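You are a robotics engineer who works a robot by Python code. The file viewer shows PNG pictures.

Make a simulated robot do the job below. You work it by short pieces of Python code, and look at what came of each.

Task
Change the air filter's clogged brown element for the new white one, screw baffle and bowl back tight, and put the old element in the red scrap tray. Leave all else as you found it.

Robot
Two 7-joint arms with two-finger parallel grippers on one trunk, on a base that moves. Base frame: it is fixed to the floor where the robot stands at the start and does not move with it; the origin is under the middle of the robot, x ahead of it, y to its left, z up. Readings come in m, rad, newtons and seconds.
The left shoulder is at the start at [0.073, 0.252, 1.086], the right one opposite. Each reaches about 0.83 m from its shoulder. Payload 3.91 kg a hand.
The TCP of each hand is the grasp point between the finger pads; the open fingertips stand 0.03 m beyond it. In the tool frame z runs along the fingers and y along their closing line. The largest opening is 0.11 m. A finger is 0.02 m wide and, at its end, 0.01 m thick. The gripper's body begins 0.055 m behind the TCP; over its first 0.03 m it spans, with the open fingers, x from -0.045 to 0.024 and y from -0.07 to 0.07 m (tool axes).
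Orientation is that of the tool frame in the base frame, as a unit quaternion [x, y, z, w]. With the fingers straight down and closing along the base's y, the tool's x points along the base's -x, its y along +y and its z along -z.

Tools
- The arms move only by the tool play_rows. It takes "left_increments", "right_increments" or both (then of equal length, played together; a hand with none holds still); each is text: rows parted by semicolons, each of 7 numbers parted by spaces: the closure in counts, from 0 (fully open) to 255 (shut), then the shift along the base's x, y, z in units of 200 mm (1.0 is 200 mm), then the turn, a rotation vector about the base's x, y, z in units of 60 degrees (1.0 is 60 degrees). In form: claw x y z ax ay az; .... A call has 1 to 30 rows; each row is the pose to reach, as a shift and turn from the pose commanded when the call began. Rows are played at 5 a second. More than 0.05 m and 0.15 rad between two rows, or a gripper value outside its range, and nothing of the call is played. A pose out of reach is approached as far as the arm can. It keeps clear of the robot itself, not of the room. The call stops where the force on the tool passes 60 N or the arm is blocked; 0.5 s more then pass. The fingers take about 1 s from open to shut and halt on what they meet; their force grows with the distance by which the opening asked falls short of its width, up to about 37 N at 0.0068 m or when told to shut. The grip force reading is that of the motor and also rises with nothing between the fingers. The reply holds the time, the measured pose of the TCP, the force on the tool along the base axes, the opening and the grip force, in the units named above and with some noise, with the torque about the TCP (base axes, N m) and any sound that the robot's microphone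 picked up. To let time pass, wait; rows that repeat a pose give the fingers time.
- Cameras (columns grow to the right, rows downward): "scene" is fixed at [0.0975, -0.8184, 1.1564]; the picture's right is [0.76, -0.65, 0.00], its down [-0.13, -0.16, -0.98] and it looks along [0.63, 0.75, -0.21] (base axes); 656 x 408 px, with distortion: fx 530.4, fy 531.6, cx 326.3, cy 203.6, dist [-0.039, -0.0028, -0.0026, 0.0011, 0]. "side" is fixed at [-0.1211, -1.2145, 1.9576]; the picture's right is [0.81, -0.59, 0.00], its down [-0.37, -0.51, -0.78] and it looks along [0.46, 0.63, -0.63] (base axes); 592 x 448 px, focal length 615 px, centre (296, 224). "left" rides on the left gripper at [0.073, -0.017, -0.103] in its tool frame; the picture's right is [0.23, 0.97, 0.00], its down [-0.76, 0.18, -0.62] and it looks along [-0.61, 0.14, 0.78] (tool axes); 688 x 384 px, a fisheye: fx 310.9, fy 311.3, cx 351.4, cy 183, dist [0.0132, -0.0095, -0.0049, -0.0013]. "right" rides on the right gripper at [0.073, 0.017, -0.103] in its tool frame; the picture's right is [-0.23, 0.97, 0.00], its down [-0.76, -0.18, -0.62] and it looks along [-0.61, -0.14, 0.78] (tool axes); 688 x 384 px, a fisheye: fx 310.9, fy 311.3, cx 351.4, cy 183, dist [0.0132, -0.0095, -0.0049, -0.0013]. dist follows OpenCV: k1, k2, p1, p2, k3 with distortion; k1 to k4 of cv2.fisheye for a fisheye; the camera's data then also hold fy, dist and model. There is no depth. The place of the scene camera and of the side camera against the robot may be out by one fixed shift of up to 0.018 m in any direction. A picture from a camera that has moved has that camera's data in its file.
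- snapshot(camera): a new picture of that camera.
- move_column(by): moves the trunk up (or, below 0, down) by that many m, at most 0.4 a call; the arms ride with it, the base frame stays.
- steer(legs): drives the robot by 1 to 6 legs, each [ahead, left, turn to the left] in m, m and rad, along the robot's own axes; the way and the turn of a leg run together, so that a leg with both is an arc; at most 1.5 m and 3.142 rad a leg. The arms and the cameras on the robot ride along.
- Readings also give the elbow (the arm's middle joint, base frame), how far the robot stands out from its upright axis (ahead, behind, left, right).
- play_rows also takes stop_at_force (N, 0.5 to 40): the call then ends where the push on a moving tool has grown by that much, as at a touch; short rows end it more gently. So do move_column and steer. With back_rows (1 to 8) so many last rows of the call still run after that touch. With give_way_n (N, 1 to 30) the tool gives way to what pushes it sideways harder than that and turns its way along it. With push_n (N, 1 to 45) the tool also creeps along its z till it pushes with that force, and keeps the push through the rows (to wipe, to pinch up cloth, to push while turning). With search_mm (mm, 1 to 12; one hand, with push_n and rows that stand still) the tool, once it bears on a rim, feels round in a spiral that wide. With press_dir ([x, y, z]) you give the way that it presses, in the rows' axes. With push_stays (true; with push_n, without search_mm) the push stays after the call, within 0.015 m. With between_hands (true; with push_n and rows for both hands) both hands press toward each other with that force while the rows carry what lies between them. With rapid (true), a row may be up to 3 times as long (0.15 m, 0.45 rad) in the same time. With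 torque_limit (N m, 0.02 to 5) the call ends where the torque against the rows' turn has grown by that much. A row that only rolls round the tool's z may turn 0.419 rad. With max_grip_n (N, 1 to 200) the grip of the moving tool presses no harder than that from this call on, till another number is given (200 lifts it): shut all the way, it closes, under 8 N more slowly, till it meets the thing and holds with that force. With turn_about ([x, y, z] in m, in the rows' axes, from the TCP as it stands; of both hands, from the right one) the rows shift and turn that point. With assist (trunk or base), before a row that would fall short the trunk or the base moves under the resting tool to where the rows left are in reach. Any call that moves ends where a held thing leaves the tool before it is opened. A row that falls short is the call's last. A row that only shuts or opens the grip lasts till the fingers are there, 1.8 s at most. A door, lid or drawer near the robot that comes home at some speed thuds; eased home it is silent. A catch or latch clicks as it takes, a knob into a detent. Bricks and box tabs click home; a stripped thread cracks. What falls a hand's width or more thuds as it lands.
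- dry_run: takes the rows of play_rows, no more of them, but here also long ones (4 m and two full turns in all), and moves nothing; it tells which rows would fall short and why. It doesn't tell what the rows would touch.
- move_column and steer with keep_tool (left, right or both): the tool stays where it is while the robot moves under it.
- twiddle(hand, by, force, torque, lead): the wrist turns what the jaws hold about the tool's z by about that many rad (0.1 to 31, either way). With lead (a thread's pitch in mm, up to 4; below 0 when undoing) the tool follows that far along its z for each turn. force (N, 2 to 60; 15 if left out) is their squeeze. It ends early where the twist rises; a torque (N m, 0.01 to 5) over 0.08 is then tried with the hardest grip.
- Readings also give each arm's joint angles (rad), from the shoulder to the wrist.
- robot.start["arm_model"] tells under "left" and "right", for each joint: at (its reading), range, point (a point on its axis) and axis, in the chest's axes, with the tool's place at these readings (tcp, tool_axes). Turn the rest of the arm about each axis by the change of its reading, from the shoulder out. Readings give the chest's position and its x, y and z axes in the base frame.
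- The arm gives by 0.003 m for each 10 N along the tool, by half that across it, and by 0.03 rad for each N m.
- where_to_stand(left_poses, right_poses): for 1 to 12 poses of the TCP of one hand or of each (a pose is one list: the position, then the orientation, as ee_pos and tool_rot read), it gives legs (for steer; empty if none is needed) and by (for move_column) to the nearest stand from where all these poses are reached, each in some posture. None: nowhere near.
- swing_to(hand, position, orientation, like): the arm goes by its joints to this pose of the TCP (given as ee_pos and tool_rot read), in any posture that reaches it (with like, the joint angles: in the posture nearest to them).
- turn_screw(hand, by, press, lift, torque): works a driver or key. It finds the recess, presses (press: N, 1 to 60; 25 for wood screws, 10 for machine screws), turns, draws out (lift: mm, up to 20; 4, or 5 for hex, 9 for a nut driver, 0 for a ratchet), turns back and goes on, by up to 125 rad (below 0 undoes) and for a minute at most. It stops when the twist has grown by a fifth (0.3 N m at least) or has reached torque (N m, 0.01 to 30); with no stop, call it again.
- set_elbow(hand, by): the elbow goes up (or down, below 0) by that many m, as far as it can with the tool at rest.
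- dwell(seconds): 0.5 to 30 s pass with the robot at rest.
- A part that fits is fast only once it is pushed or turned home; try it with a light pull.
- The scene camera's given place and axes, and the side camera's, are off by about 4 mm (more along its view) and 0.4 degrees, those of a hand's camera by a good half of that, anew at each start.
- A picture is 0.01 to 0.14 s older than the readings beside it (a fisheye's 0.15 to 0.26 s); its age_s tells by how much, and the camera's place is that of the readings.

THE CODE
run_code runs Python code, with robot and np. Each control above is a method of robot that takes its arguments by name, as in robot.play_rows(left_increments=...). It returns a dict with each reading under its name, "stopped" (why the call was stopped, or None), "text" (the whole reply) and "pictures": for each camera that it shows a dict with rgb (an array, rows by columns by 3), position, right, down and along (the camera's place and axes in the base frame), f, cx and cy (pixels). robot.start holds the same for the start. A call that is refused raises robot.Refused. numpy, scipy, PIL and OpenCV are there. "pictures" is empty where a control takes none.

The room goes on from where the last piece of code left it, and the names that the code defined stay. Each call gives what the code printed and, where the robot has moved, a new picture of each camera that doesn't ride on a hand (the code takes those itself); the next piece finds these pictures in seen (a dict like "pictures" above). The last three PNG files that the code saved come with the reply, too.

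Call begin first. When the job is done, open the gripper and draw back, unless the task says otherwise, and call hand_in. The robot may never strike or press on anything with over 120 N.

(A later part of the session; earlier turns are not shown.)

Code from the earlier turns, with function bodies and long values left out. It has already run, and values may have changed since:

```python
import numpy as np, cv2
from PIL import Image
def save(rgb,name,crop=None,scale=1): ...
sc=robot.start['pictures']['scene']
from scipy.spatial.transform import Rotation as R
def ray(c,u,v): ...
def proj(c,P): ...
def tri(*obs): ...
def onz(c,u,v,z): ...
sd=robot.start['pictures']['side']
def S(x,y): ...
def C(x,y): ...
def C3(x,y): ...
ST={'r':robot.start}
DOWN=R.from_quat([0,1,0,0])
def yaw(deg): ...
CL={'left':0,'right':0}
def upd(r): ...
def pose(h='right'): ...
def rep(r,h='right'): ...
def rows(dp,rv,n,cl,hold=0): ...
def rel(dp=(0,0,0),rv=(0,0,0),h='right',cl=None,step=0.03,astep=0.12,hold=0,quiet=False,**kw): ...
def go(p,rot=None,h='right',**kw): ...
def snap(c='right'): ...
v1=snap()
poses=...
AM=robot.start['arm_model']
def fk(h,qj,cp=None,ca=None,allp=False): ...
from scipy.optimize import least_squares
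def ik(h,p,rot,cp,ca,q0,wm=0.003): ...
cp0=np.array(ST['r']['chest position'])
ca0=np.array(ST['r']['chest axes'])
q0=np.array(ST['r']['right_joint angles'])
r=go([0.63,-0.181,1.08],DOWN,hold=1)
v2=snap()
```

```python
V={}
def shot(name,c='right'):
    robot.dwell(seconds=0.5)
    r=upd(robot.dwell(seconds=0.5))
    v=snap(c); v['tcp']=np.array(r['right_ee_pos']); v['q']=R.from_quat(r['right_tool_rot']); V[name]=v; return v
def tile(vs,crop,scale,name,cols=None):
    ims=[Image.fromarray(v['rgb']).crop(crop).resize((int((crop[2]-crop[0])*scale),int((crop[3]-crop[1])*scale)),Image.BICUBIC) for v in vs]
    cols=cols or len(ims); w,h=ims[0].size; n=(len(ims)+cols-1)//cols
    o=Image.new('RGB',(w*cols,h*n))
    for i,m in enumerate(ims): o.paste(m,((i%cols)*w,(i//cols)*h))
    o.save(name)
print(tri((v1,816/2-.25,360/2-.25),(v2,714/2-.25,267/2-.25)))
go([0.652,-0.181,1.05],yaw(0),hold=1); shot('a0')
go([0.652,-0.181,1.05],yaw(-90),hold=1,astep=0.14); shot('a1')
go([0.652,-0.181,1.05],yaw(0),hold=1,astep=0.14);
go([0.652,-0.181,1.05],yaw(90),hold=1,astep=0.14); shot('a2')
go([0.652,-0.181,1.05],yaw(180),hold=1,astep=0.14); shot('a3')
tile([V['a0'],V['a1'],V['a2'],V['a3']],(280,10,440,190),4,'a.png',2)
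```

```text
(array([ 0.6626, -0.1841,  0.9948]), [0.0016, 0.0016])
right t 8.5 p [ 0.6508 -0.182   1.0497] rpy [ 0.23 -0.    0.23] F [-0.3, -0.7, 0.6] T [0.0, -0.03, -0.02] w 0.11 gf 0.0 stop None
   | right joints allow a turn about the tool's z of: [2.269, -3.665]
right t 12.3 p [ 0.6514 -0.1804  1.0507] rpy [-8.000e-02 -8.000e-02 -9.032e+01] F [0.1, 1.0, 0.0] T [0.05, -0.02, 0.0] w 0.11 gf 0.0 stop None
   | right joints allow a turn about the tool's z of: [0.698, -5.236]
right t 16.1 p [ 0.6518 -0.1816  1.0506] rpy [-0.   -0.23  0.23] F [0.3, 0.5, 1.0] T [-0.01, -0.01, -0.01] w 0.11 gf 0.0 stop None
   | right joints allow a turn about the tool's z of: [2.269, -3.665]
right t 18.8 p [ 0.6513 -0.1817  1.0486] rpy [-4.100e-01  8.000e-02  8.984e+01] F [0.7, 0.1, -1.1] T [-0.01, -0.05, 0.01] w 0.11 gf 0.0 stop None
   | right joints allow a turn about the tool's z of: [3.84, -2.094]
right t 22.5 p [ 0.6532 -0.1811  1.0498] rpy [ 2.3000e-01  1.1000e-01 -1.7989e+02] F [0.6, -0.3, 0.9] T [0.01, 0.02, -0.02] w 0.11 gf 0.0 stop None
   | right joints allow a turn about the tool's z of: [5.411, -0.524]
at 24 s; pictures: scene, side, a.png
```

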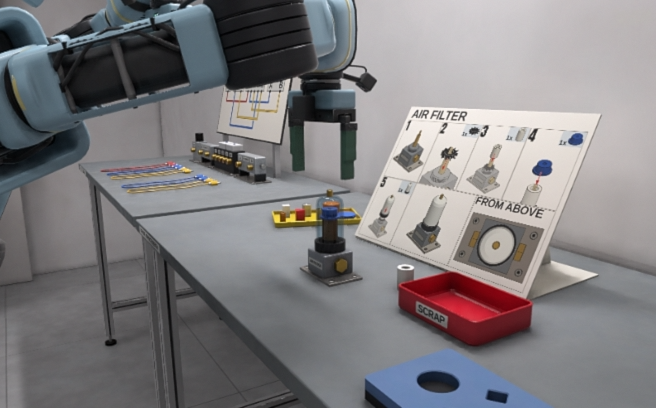

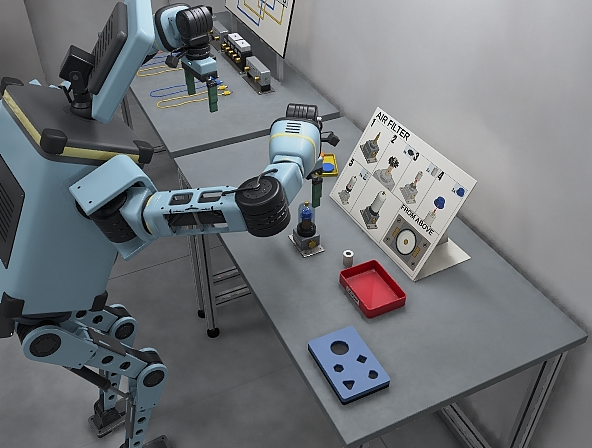

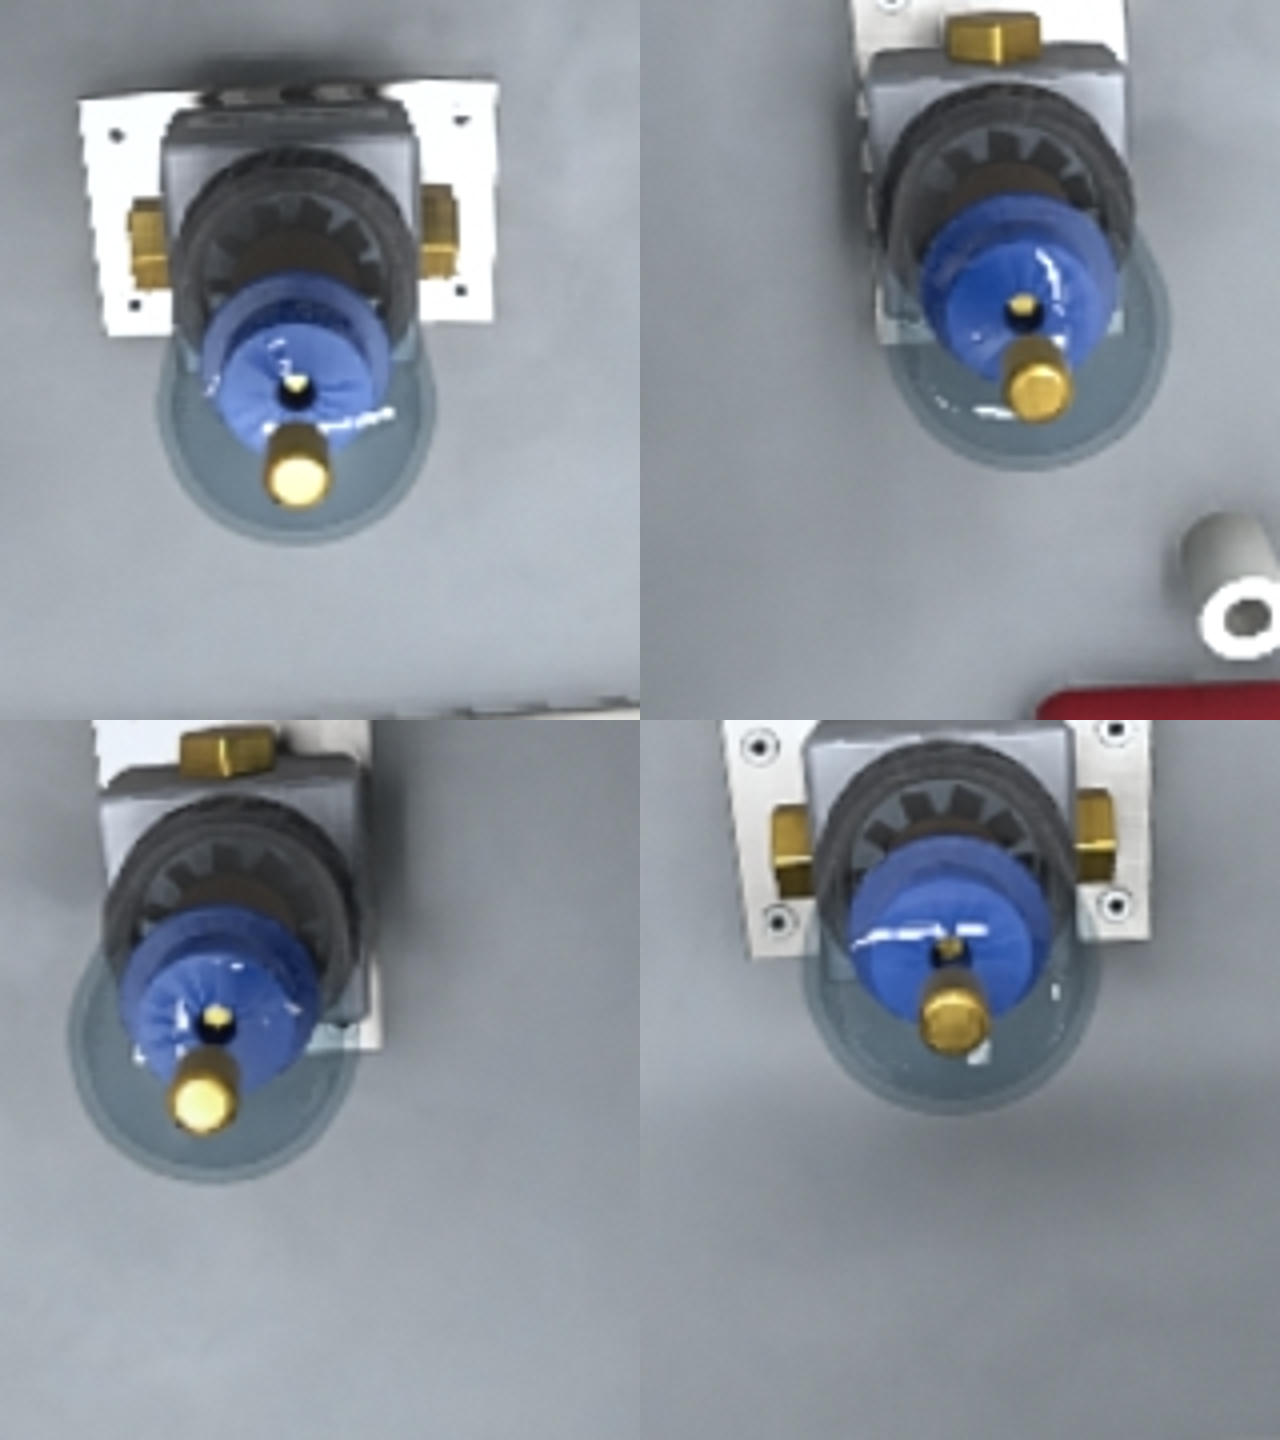

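```python
V['v1']=v1;V['v2']=v2
def T4(x,y): return (280+x/4-.5,10+y/4-.5)
def T2(x,y): return (x/2-.5,y/2-.5)
OBS=[('a0','drain',T4(299,480)),('a1','drain',T4(398,392)),('a2','drain',T4(202,383)),('a3','drain',T4(314,302)),('v1','drain',T2(816,360)),('v2','drain',T2(714,267)),
('a0','hole',T4(297,390)),('a1','hole',T4(384,313)),('a2','hole',T4(216,304)),('a3','hole',T4(311,235)),('v1','hole',T2(808,321)),('v2','hole',T2(713,228)),
('a1','new',T4(608,617)),('v1','new',T2(603,342)),('v2','new',T2(511,284)),
('a0','s1',T4(117,135)),('a0','s2',T4(461,121)),('a0','s3',T4(135,304)),('a0','s4',T4(461,290)),
('a3','s4',T4(119,27)),('a3','s3',T4(475,9)),('a3','s2',T4(138,202)),('a3','s1',T4(476,186)),
('v1','s1',T2(717,195)),('v1','s2',T2(851,191)),('v1','s3',T2(720,259)),
('v2','s1',T2(632,112)),('v2','s2',T2(787,104)),('v2','s3',T2(641,187)),('v2','s4',T2(787,181))]
CAL=np.zeros(6)
def cal(c,x=None):
    x=CAL if x is None else x
    M=np.stack([c['right'],c['down'],c['along']],1)
    M2=M@R.from_rotvec(x[3:6]).as_matrix()
    d=dict(c); d['position']=np.array(c['position'])+M@x[:3]; d['right'],d['down'],d['along']=M2.T
    return d
def ba(OBS):
    names=sorted(set(o[1] for o in OBS))
    P0=[tri(*[(V[o[0]],*o[2]) for o in OBS if o[1]==n])[0] for n in names]
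    def f(x):
        res=[x[:3]/0.002,x[3:6]/0.005]
        for vn,pn,uv in OBS:
            i=names.index(pn); res.append((proj(cal(V[vn],x[:6]),x[6+3*i:9+3*i])[0]-uv)/0.7)
        return np.concatenate(res)
    s=least_squares(f,np.r_[np.zeros(6),np.concatenate(P0)],x_scale=0.001)
    print('cal',s.x[:6].round(4),'rms px',np.sqrt(np.mean((s.fun[6:]*0.7)**2)).round(2))
    P={n:s.x[6+3*i:9+3*i] for i,n in enumerate(names)}
    for i,n in enumerate(names): print(n,P[n].round(4),'raw',P0[i])
    return s.x[:6],P
CAL,P=ba(OBS)
print(np.mean([P[k] for k in ('s1','s2','s3','s4')],0))
for k in ('a0','a1','a2','a3'): print(k,V[k]['tcp'],V[k]['position'])
```

```text
cal [-0.0023  0.0024  0.0016  0.0011  0.0075 -0.0135] rms px 0.63
drain [ 0.6651 -0.1854  0.9939] raw [ 0.6657 -0.1853  0.989 ]
hole [ 0.665  -0.1854  0.9631] raw [ 0.6656 -0.1852  0.9577]
new [ 0.7088 -0.3124  0.8848] raw [ 0.7092 -0.3147  0.8787]
s1 [ 0.6369 -0.2219  0.8585] raw [ 0.6363 -0.2217  0.852 ]
s2 [ 0.6499 -0.1418  0.8585] raw [ 0.6508 -0.14    0.8519]
s3 [ 0.6799 -0.2287  0.8592] raw [ 0.6802 -0.2293  0.8526]
s4 [ 0.6928 -0.1486  0.859 ] raw [ 0.6948 -0.1476  0.8493]
[ 0.66488285 -0.18524606  0.85883233]
a0 [ 0.6509 -0.182   1.0497] [ 0.5777 -0.1659  1.153 ]
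a1 [ 0.6514 -0.1806  1.0508] [ 0.6697 -0.1082  1.1527]
a2 [ 0.6513 -0.1817  1.0486] [ 0.6345 -0.2545  1.1513]
a3 [ 0.6532 -0.1812  1.0497] [ 0.725  -0.1971  1.1521]
at 24 s; pictures: none, as the robot has not moved
```

```python
AX=np.array([0.665,-0.1853])
go([0.652,-0.181,1.06],yaw(90),astep=0.14,quiet=True)
go([0.62,-0.24,1.06],yaw(0),astep=0.14,quiet=True)
go([0.56,-0.29,1.06],yaw(0),cl=200,quiet=True)
go([0.56,-0.29,0.905],yaw(0),cl=255,hold=2)
r=rel([0,0,-0.035],step=0.002,stop_at_force=3)
r=upd(robot.dwell(seconds=0.5)); rep(r)
rel([0,0,0.03])
```

```text
right t 32.2 p [ 0.5587 -0.2915  0.9055] rpy [-0.11  0.    0.11] F [-0.9, -0.2, -0.1] T [0.0, -0.02, 0.02] w 0.0001 gf 29.2 stop None
   | right joints allow a turn about the tool's z of: [2.269, -3.665]
right t 35.6 p [ 0.5606 -0.2914  0.8803] rpy [-0.11  0.    0.11] F [-0.3, 0.6, 0.4] T [-0.03, 0.01, 0.01] w 0.0001 gf 29.0 stop stopped in row 14 (right hand): the force on the tool changed by as much as was asked; the commanded pose now lies on the row's line, as far along as the tool got
   | right joints allow a turn about the tool's z of: [2.269, -3.665] | stopped in row 14 (right hand): the force on the tool changed by as much as was asked; the commanded pose now lies on the row's line, as far along as the tool got
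right t 36.1 p [ 0.5599 -0.2902  0.8797] rpy [-0.11  0.    0.11] F [0.1, 0.3, -0.3] T [-0.02, 0.0, -0.03] w 0.0001 gf 28.9 stop None
right t 37.3 p [ 0.5602 -0.2913  0.9111] rpy [-0.11  0.    0.11] F [-0.2, -0.1, -0.3] T [0.03, 0.02, 0.02] w 0.0001 gf 29.1 stop None
   | right joints allow a turn about the tool's z of: [2.269, -3.665]
at 37 s; pictures: scene, side
```

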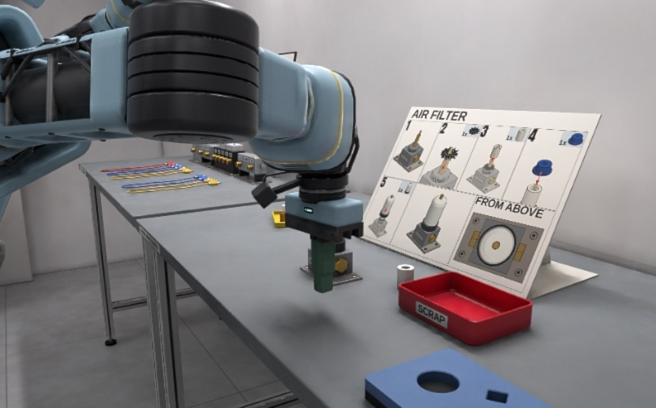

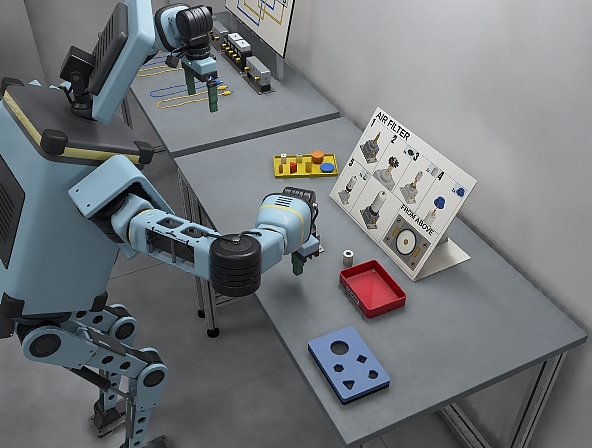

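```python
TZ=0.850
go([0.58,-0.29,1.06],yaw(0),cl=255,quiet=True)
def lookrot(hdeg,pitch):
    h=np.array([np.cos(np.radians(hdeg)),np.sin(np.radians(hdeg)),0]);c,s=np.cos(np.radians(pitch)),np.sin(np.radians(pitch))
    z=c*h+[0,0,-s]; x=-s*h+[0,0,-c]; return R.from_matrix(np.stack([x,np.cross(z,x),z],1)),h
rotL,hL=lookrot(-48,36)
pL=np.r_[AX-0.175*hL[:2],0.965]
print(pL)
pl0,ql0=pose('left')
mid=pL+[-0.03,0.06,0.1]
d=robot.dry_run(left_increments=rows(mid-pl0,(rotL*ql0.inv()).as_rotvec(),12,0)); print(d['text'])
d=robot.dry_run(left_increments=rows(pL-pl0,(rotL*ql0.inv()).as_rotvec(),12,0)); print(d['text'])
cp=np.array(ST['r']['chest position']);ca=np.array(ST['r']['chest axes'])
qq,e,mg=ik('left',pL,rotL,cp,ca,np.array(ST['r']['left_joint angles'])); print(qq.round(2),e,mg,np.round(fk('left',qq,allp=True)[2],3))
```

```text
[ 0.54790214 -0.05524966  0.965     ]
every row is in reach
every row is in reach
[ 1.78  0.05 -1.54  1.97  0.49 -1.24  1.16] 0.00010919775013462567 0.44916618209123 [[0.195 0.302 1.134]
 [0.195 0.372 1.134]
 [0.292 0.377 1.108]
 [0.518 0.358 1.049]
 [0.513 0.255 1.053]
 [0.445 0.059 1.077]
 [0.475 0.026 1.044]]
at 39 s; pictures: scene, side
```

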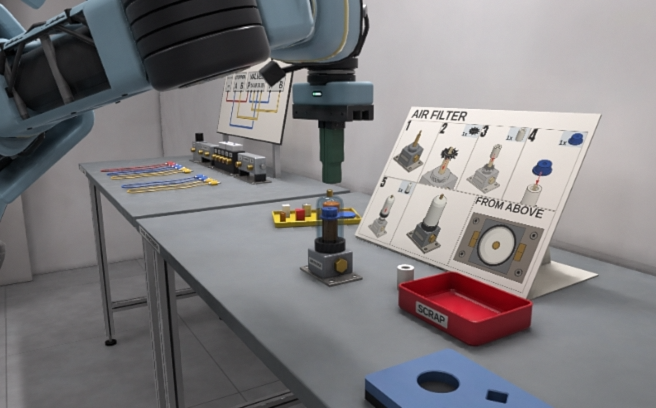

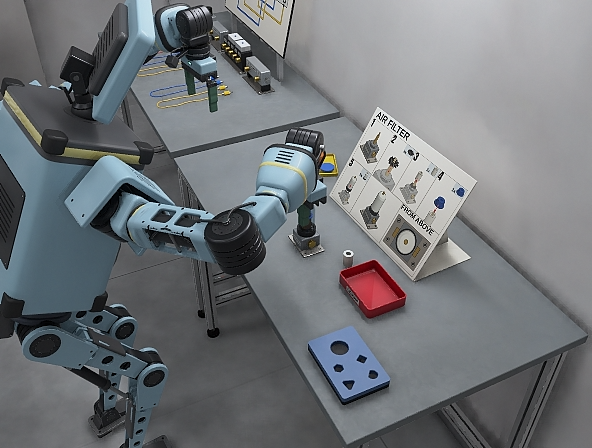

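```python
r=go(mid,rotL,h='left'); print(r['left_elbow'])
r=go(pL,rotL,h='left',hold=1,step=0.02); print(r['left_elbow'])
L0=shot('L0','left'); save(L0['rgb'],'a.png',None,2)
```

```text
left t 41.8 p [0.5178 0.0042 1.0653] rpy [ -0.08 -54.28 -48.25] F [0.2, 0.2, -1.3] T [-0.01, 0.02, -0.04] w 0.1102 gf 0.1 stop None
   | left joints allow a turn about the tool's z of: [5.061, -2.618]
[0.525, 0.4066, 1.171]
left t 43.6 p [ 0.5482 -0.056   0.9643] rpy [ -0.35 -53.67 -47.67] F [1.2, -0.2, -0.4] T [0.01, 0.02, 0.01] w 0.1102 gf 0.0 stop None
   | left joints allow a turn about the tool's z of: [1.571, -2.618]
[0.5273, 0.3536, 1.1036]
at 45 s; pictures: scene, side, a.png
```

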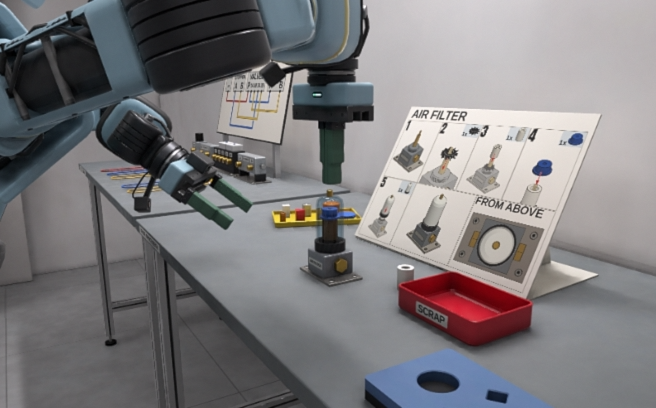

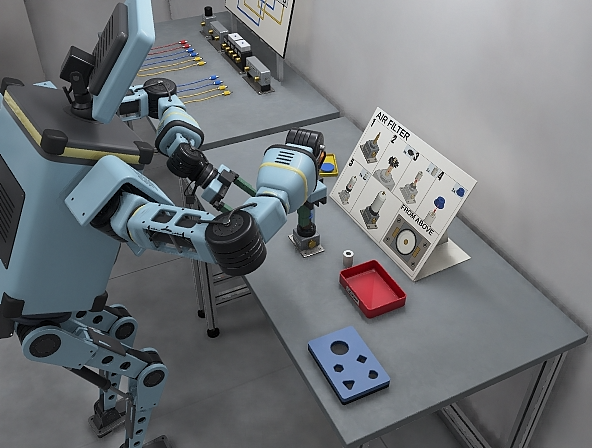

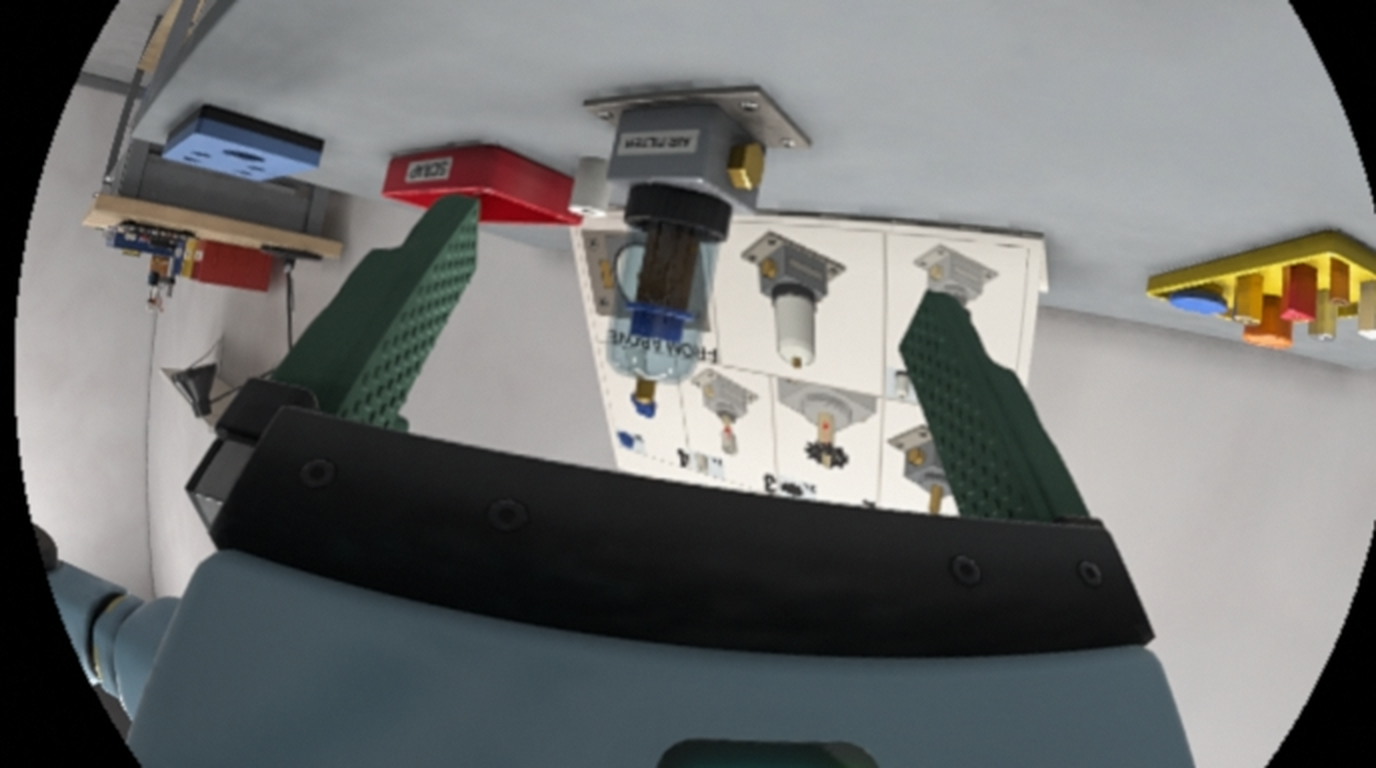

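```python
def avgshot(c,n=4):
    vs=[snap(c) for _ in range(n)]
    v=dict(vs[-1]); v['rgb']=np.mean([x['rgb'].astype(float) for x in vs],0).round().astype(np.uint8); return v
def sideview(c,ax=None,z0=0.845,z1=1.03,w=0.05,s=5000,grid=True,gain=1.0):
    ax=AX if ax is None else ax
    d=np.r_[ax-np.array(c['position'])[:2],0];d/=np.linalg.norm(d); rt=np.array([d[1],-d[0],0])
    us=np.arange(-w,w,1/s); zs=np.arange(z1,z0,-1/s)
    U,Z=np.meshgrid(us,zs); Pn=np.stack([ax[0]+U*rt[0],ax[1]+U*rt[1],Z],-1).reshape(-1,3)
    uv=proj(c,Pn).reshape(len(zs),len(us),2).astype(np.float32)
    im=cv2.remap(np.ascontiguousarray(c['rgb']),uv[...,0],uv[...,1],cv2.INTER_CUBIC)
    if gain!=1: im=(255*(im/255.)**(1/gain)).astype(np.uint8)
    im=np.ascontiguousarray(im)
    if grid:
        for z in np.arange(np.ceil(z0*100)/100,z1,0.01):
            y=int(round((z1-z)*s)); cv2.line(im,(0,y),(22,y),(255,0,0),1); cv2.putText(im,'%d'%round(z*1000),(24,y+4),0,0.4,(255,0,0),1)
            cv2.line(im,(im.shape[1]-15,y),(im.shape[1],y),(255,0,0),1)
        for u in np.arange(-0.1,0.1,0.01):
            x=int(round((u+w)*s)); cv2.line(im,(x,0),(x,25 if abs(u)<1e-6 else 10),(255,0,0),1); cv2.line(im,(x,im.shape[0]-(25 if abs(u)<1e-6 else 10)),(x,im.shape[0]),(255,0,0),1)
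    return im
def two(name='a.png',**kw):
    l=avgshot('left'); s_=avgshot('scene')
    save(np.hstack([sideview(l,**kw),sideview(s_,**kw)]),name); return l,s_
REF0=two('a.png',gain=1.3)
go([AX[0],AX[1],1.06],yaw(0),quiet=True)
go([AX[0],AX[1],1.034],yaw(0),hold=1)
r=rel([0,0,-0.02],step=0.001,stop_at_force=3)
two('b.png',gain=1.3)
rel([0,0,0.03]);
```

```text
right t 47.0 p [ 0.6646 -0.1851  1.0322] rpy [-0.11  0.    0.11] F [-0.5, -0.1, -0.2] T [0.03, 0.02, 0.02] w 0.0001 gf 28.8 stop None
   | right joints allow a turn about the tool's z of: [2.443, -3.665]
right t 50.0 p [ 0.6661 -0.1859  1.0236] rpy [-0.11  0.    0.11] F [-0.4, -0.3, 0.0] T [0.01, -0.02, 0.01] w 0.0001 gf 28.8 stop stopped in row 13 (right hand): the force on the tool changed by as much as was asked; the commanded pose now lies on the row's line, as far along as the tool got
   | right joints allow a turn about the tool's z of: [2.443, -3.665] | stopped in row 13 (right hand): the force on the tool changed by as much as was asked; the commanded pose now lies on the row's line, as far along as the tool got
right t 50.8 p [ 0.666  -0.1858  1.0549] rpy [-0.11  0.11  0.11] F [0.3, 0.0, -0.1] T [-0.04, -0.02, 0.0] w 0.0001 gf 28.8 stop None
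   | right joints allow a turn about the tool's z of: [2.443, -3.665]
at 51 s; pictures: scene, side, a.png, b.png
```

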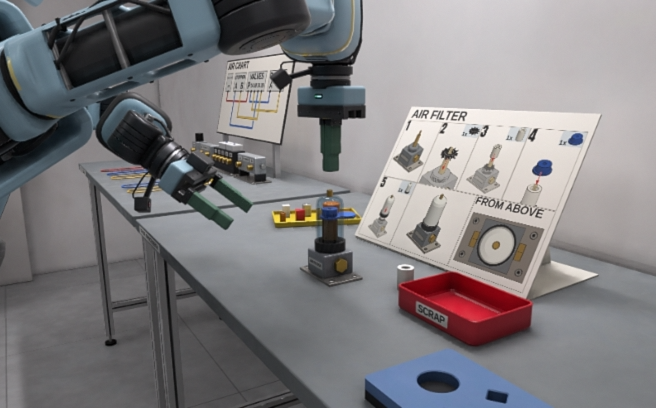

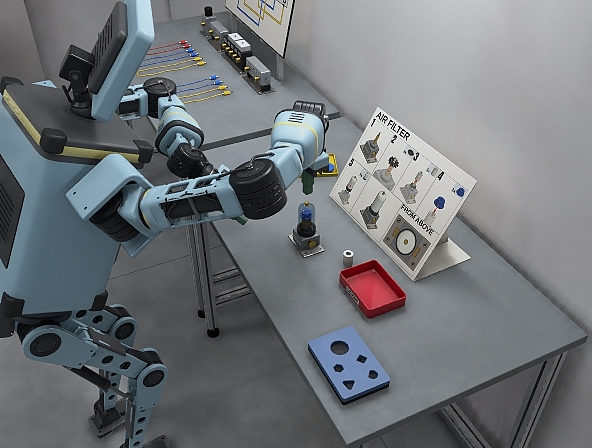

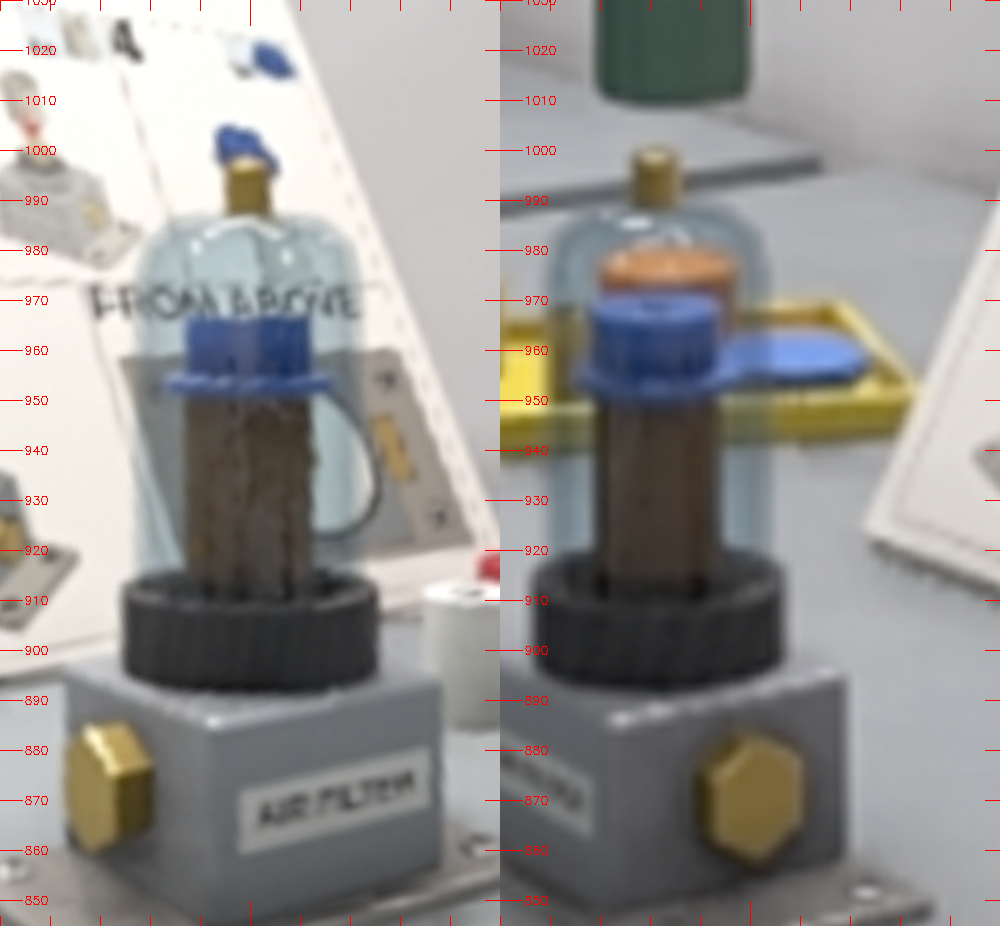

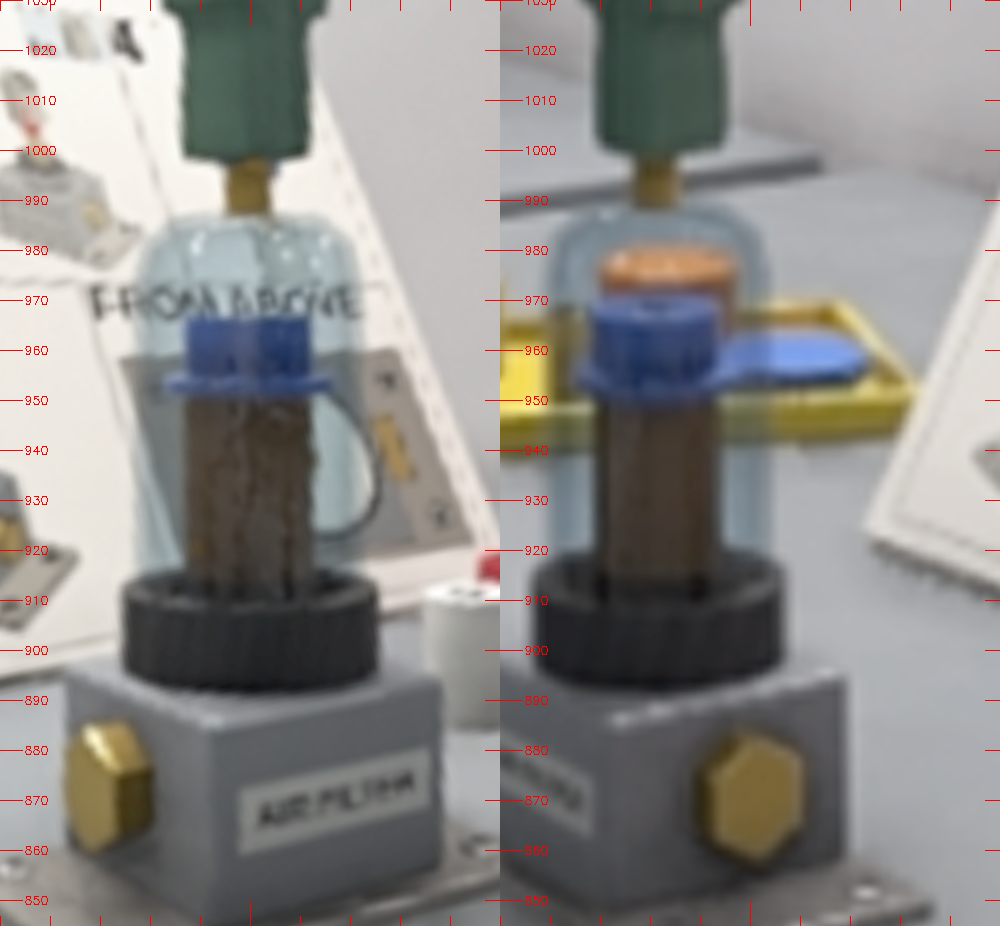

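```python
def W(w): return int(round(255*(1-w/0.11)))
def fine(p,rot,h='right',tol=0.0005,n=3,**kw):
    for i in range(n):
        p0,q0=pose(h)
        if np.linalg.norm(np.array(p)-p0)<tol and (rot*q0.inv()).magnitude()<0.004: break
        go(p,rot,h,quiet=True,hold=1,**kw)
    rep(ST['r'],h)
def grip(cl,h='right',n=3,**kw):
    CL[h]=cl
    r=upd(robot.play_rows(**{h+'_increments':'; '.join(['%d 0 0 0 0 0 0'%cl]*n)},**kw)); rep(r,h); return r
def A(z,ax=None):
    ax=AX if ax is None else ax
    return np.array([ax[0],ax[1],z])
go(A(1.05),yaw(-60),cl=W(0.07),quiet=True)
fine(A(1.04),yaw(-60))
go(A(0.955),yaw(-60),step=0.01,stop_at_force=6)
fine(A(0.955),yaw(-60))
two('a.png',gain=1.3)
grip(255,n=5,max_grip_n=10)
r=upd(robot.dwell(seconds=0.6)); rep(r)
v=shot('b0'); save(v['rgb'],'b.png',None,2)
```

```text
right t 54.6 p [ 0.665  -0.1841  1.0389] rpy [  0.     0.   -60.16] F [-0.2, -0.4, 0.7] T [-0.01, 0.02, 0.01] w 0.0696 gf 0.1 stop None
   | right joints allow a turn about the tool's z of: [1.396, -4.712]
right t 58.4 p [ 0.665  -0.1863  0.956 ] rpy [-1.600e-01  4.000e-02 -5.959e+01] F [-0.8, 0.1, -0.5] T [0.03, 0.01, 0.01] w 0.0696 gf 0.0 stop None
   | right joints allow a turn about the tool's z of: [1.222, -4.712]
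right t 59.8 p [ 0.6658 -0.1866  0.9555] rpy [-2.60e-01 -2.00e-02 -6.01e+01] F [1.1, 0.2, 0.6] T [0.01, -0.01, -0.01] w 0.0696 gf 0.2 stop None
   | right joints allow a turn about the tool's z of: [1.222, -4.712]
right t 62.8 p [ 0.6656 -0.1868  0.9555] rpy [-1.6e-01  4.0e-02 -6.0e+01] F [-1.0, 0.3, 0.9] T [0.0, -0.01, 0.01] w 0.0456 gf 10.4 stop None
   | right joints allow a turn about the tool's z of: [1.222, -4.712]
right t 63.4 p [ 0.6656 -0.1868  0.9555] rpy [-1.6e-01  4.0e-02 -6.0e+01] F [-0.5, -0.7, 1.4] T [0.01, -0.06, -0.01] w 0.0456 gf 10.5 stop None
at 64 s; pictures: scene, side, a.png, b.png
```

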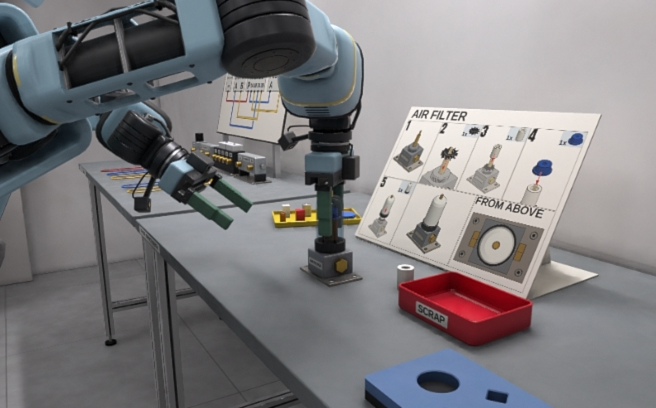

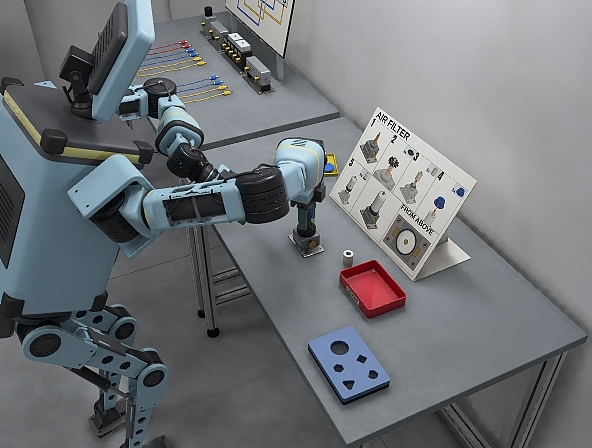

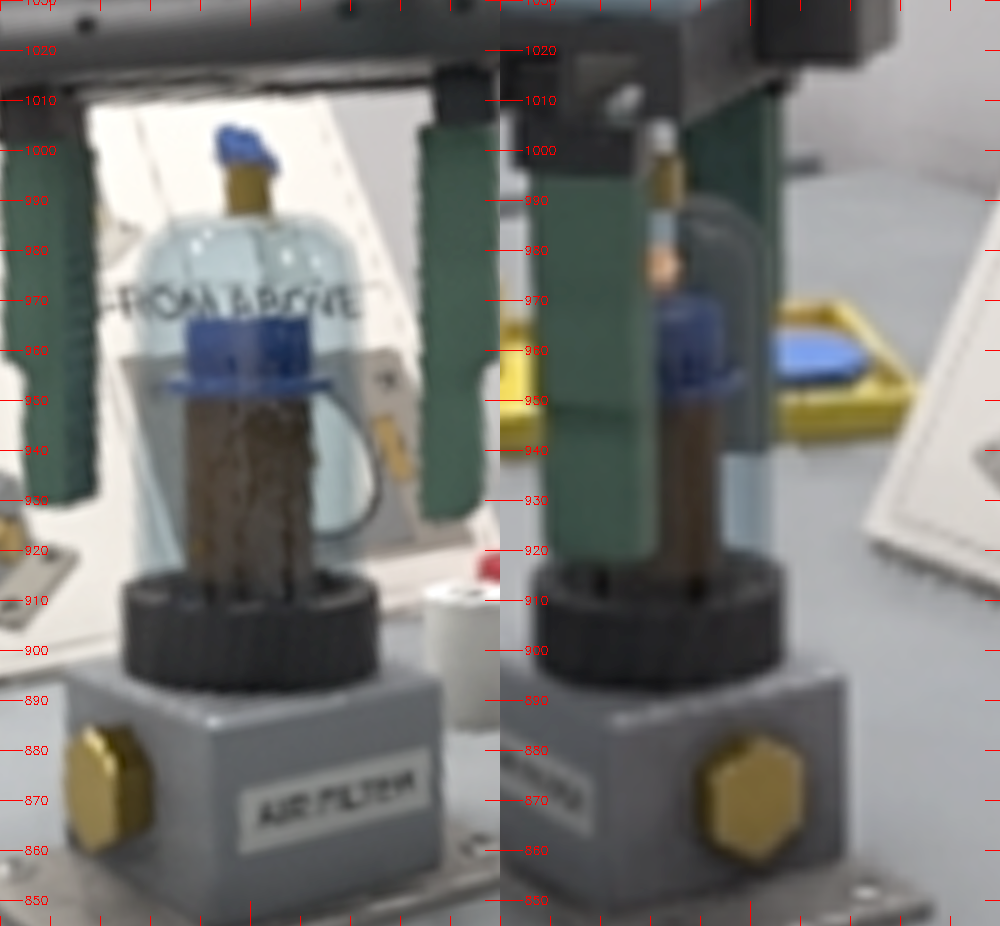

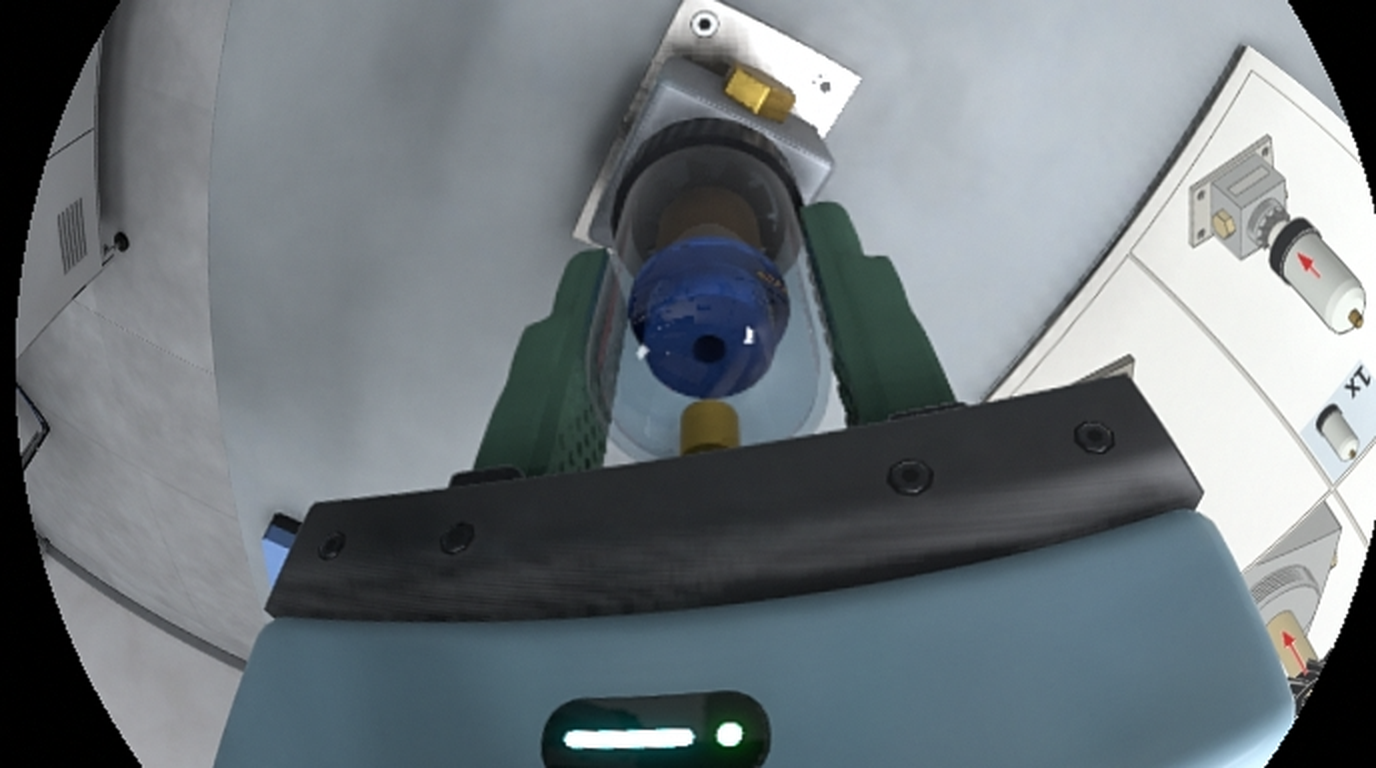

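```python
CMD={}
def cmd_reset(h='right'):
    p,q=pose(h); CMD[h]=[p.copy(),q,1]
def mv(p=None,rot=None,h='right',dp=None,rv=None,free=True,**kw):
    if h not in CMD: cmd_reset(h)
    p0,q0,n=CMD[h]
    if dp is None: dp=np.zeros(3) if p is None else np.array(p,float)-p0
    if rv is None: rv=np.zeros(3) if rot is None else (rot*q0.inv()).as_rotvec()
    dp=np.array(dp,float);rv=np.array(rv,float)
    r=rel(dp,rv,h,**kw)
    pm,qm=pose(h); p1=p0+dp;q1=R.from_rotvec(rv)*q0
    if r['stopped'] or 'out of reach' in r['text'] or np.linalg.norm(pm-p1)>0.004 or 'push_n' in kw or 'give_way_n' in kw: cmd_reset(h)
    elif free:
        n+=1;w=max(1/n,0.15)
        CMD[h]=[p1+w*(pm-p1),R.from_rotvec(w*(qm*q1.inv()).as_rotvec())*q1,n]
    else: CMD[h]=[p1,q1,n]
    return r
def still(t=0.6,h='right'):
    r=upd(robot.dwell(seconds=t)); rep(r,h); return r
grip(W(0.06),n=2)
cmd_reset()
for z in (0.960,0.955,0.960,0.955):
    mv(A(z),yaw(-60),hold=1); print('   cmd',CMD['right'][0].round(4))
```

```text
right t 65.2 p [ 0.6656 -0.1868  0.9555] rpy [-1.6e-01  4.0e-02 -6.0e+01] F [0.3, -0.5, 0.1] T [-0.03, 0.02, -0.03] w 0.0594 gf 0.0 stop None
   | right joints allow a turn about the tool's z of: [1.222, -4.712]
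right t 65.9 p [ 0.6643 -0.1857  0.9582] rpy [ 2.6e-01  2.0e-02 -6.0e+01] F [0.7, 0.3, 0.1] T [-0.01, 0.0, 0.02] w 0.0594 gf 0.0 stop None
   | right joints allow a turn about the tool's z of: [1.222, -4.712]
   cmd [ 0.6646 -0.1855  0.9591]
right t 66.4 p [ 0.6656 -0.1851  0.9542] rpy [ 1.60e-01 -4.00e-02 -6.01e+01] F [0.5, -0.5, 0.8] T [0.0, 0.0, -0.02] w 0.0594 gf 0.0 stop None
   | right joints allow a turn about the tool's z of: [1.222, -4.712]
   cmd [ 0.6652 -0.1852  0.9547]
right t 66.9 p [ 0.6659 -0.1852  0.9614] rpy [ 1.6e-01 -4.0e-02 -6.0e+01] F [0.4, 0.3, -0.6] T [0.02, 0.0, -0.04] w 0.0594 gf 0.1 stop None
   | right joints allow a turn about the tool's z of: [1.222, -4.712]
   cmd [ 0.6652 -0.1853  0.9604]
right t 67.5 p [ 0.6648 -0.1848  0.9551] rpy [  0.21  -0.14 -60.  ] F [-0.6, 0.5, -0.1] T [0.0, 0.01, -0.02] w 0.0594 gf 0.1 stop None
   | right joints allow a turn about the tool's z of: [1.222, -4.712]
   cmd [ 0.665  -0.1852  0.955 ]
at 68 s; pictures: scene, side
```

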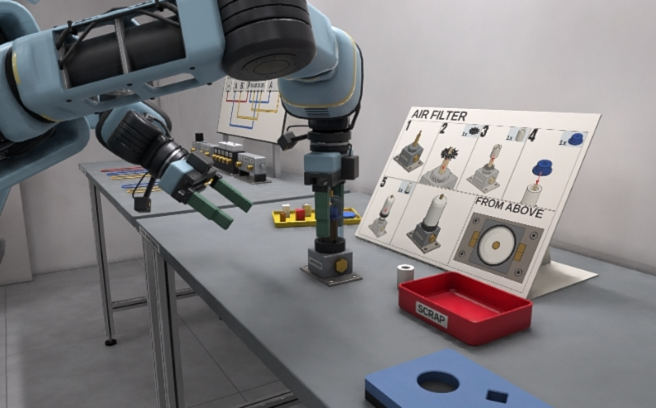

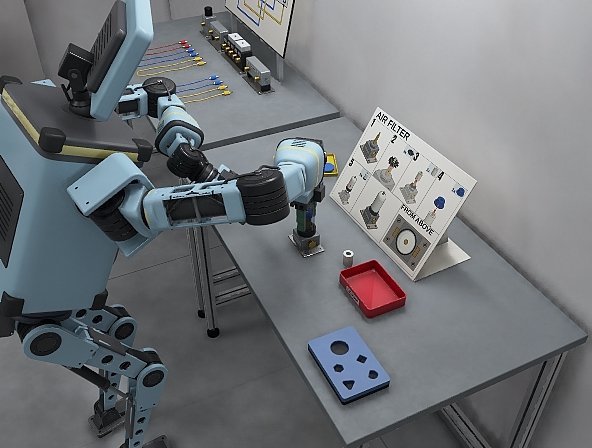

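```python
grip(255,n=5,max_grip_n=200)
still()
for i in range(8):
    r=mv(rv=[0,0,0.03 if i<5 else 0.08],free=False,hold=2,quiet=True,torque_limit=1.5)
    p,q=pose(); print(p,(q*DOWN.inv()).as_euler('xyz',degrees=True).round(1),r['right_contact_force'],r['right_ft_torque'],r['right_grip_width'],r['stopped'],[l for l in r['text'].split('\n') if 'sound' in l or 'heard' in l])
v=shot('b1'); save(v['rgb'],'b.png',None,2)
```

```text
right t 69.1 p [ 0.6645 -0.1853  0.9557] rpy [  0.06  -0.1  -60.  ] F [-2.4, -1.6, 0.3] T [0.01, -0.05, 0.01] w 0.0452 gf 37.1 stop None
   | right joints allow a turn about the tool's z of: [1.222, -4.712]
right t 69.7 p [ 0.6645 -0.1853  0.9557] rpy [  0.06  -0.1  -60.  ] F [-0.7, -2.3, 0.3] T [0.02, -0.03, 0.0] w 0.0452 gf 36.9 stop None
[ 0.6645 -0.1853  0.9557] [  0.   -0.3 -58.9] [-1.7, -2.2, -0.2] [0.04, -0.03, -0.39] 0.0452 None []
[ 0.6645 -0.1853  0.9557] [  0.1  -0.1 -57.1] [-2.2, -1.2, 0.0] [0.02, -0.04, -0.4] 0.0452 None []
[ 0.6645 -0.1853  0.9557] [  0.   -0.3 -55.3] [-2.5, -1.2, 0.0] [0.0, -0.01, -0.41] 0.0452 None []
[ 0.6645 -0.1853  0.9557] [ -0.1  -0.1 -53.5] [-0.6, -0.1, -0.3] [0.02, 0.0, -0.4] 0.0452 None []
[ 0.6645 -0.1853  0.9557] [  0.   -0.1 -51.6] [-0.4, 0.0, 0.2] [0.0, -0.02, -0.37] 0.0452 None []
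[ 0.6645 -0.1853  0.9558] [ -0.1  -0.2 -47.3] [-0.3, 0.3, 0.7] [0.02, -0.03, -0.27] 0.0452 None []
[ 0.6645 -0.1853  0.9558] [  0.   -0.1 -42.3] [-0.1, -0.2, 0.2] [-0.02, 0.02, -0.22] 0.0452 None []
[ 0.6645 -0.1853  0.9558] [  0.   -0.1 -37.8] [-0.6, -0.7, -0.2] [-0.02, -0.01, -0.16] 0.0452 None []
at 76 s; pictures: scene, side, b.png
```

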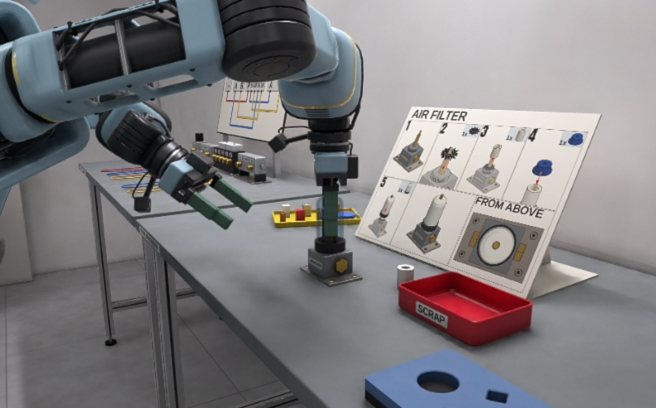

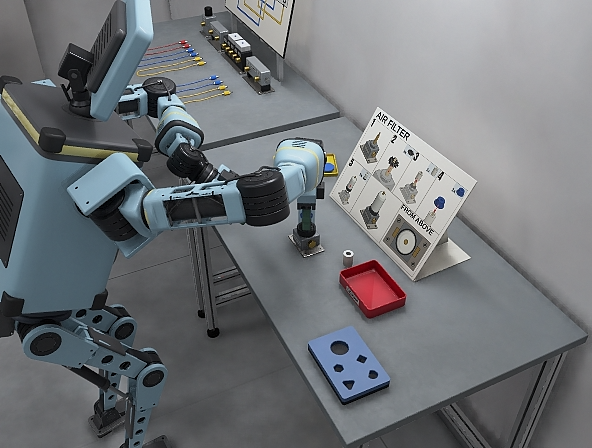

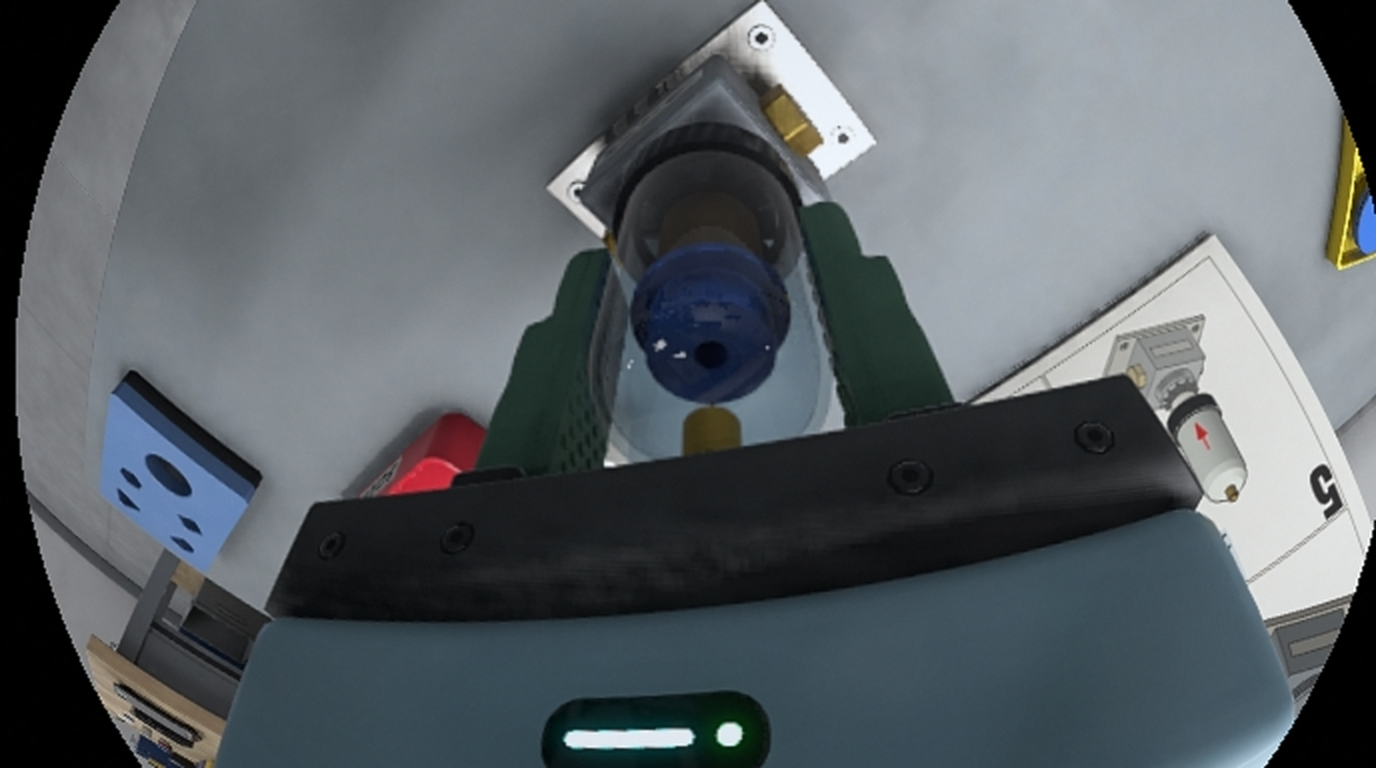

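```python
def pr(r,h='right'):
    p,q=pose(h); ex=[l for l in r['text'].split('\n') if l.strip() and not any(l.startswith(k) for k in ('clock','left_','right_','trunk','robot x','stands','chest','right joints allow','left joints allow'))]
    print(p,(q*DOWN.inv()).as_euler('xyz',degrees=True).round(1),'F',r[h+'_contact_force'],'T',r[h+'_ft_torque'],'w',r[h+'_grip_width'],'gf',r[h+'_grasp_force'],ex or '')
rep=pr
for i in range(7):
    r=mv(dp=[0,0,0.002*0.5/(2*np.pi)],rv=[0,0,0.5],free=False,hold=2,torque_limit=1.0)
two('a.png',gain=1.3);
```

```text
[ 0.6646 -0.1852  0.9559] [ 0.  -0.1 -8.9] F [0.2, 0.3, 0.0] T [0.03, 0.02, -0.02] w 0.0452 gf 36.7 
[ 0.6645 -0.1851  0.956 ] [-0.  -0.1 19.9] F [0.1, -1.0, 0.8] T [0.01, 0.03, 0.01] w 0.0452 gf 36.4 
[ 0.6645 -0.185   0.9562] [-0.  -0.1 48.5] F [-0.6, 0.1, -0.2] T [-0.02, 0.02, 0.01] w 0.0452 gf 36.9 
[ 0.6641 -0.1854  0.9551] [-0.1 -0.1 77.1] F [-2.1, 2.0, -3.8] T [0.07, -0.09, 0.0] w 0.0452 gf 36.9 
[ 0.664  -0.1854  0.9552] [-1.000e-01 -1.000e-01  1.058e+02] F [-3.0, 1.8, -2.1] T [-0.04, -0.11, -0.03] w 0.0452 gf 37.2 
[ 0.6639 -0.1855  0.9553] [ -0.   -0.3 134.6] F [-2.1, 2.3, -0.5] T [0.0, -0.05, -0.07] w 0.0452 gf 37.1 
[ 0.6639 -0.1855  0.9554] [-1.00e-01 -2.00e-01  1.63e+02] F [-4.7, 0.7, -2.5] T [-0.01, -0.09, -0.06] w 0.0452 gf 36.5
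at 87 s; pictures: scene, side, a.png
```

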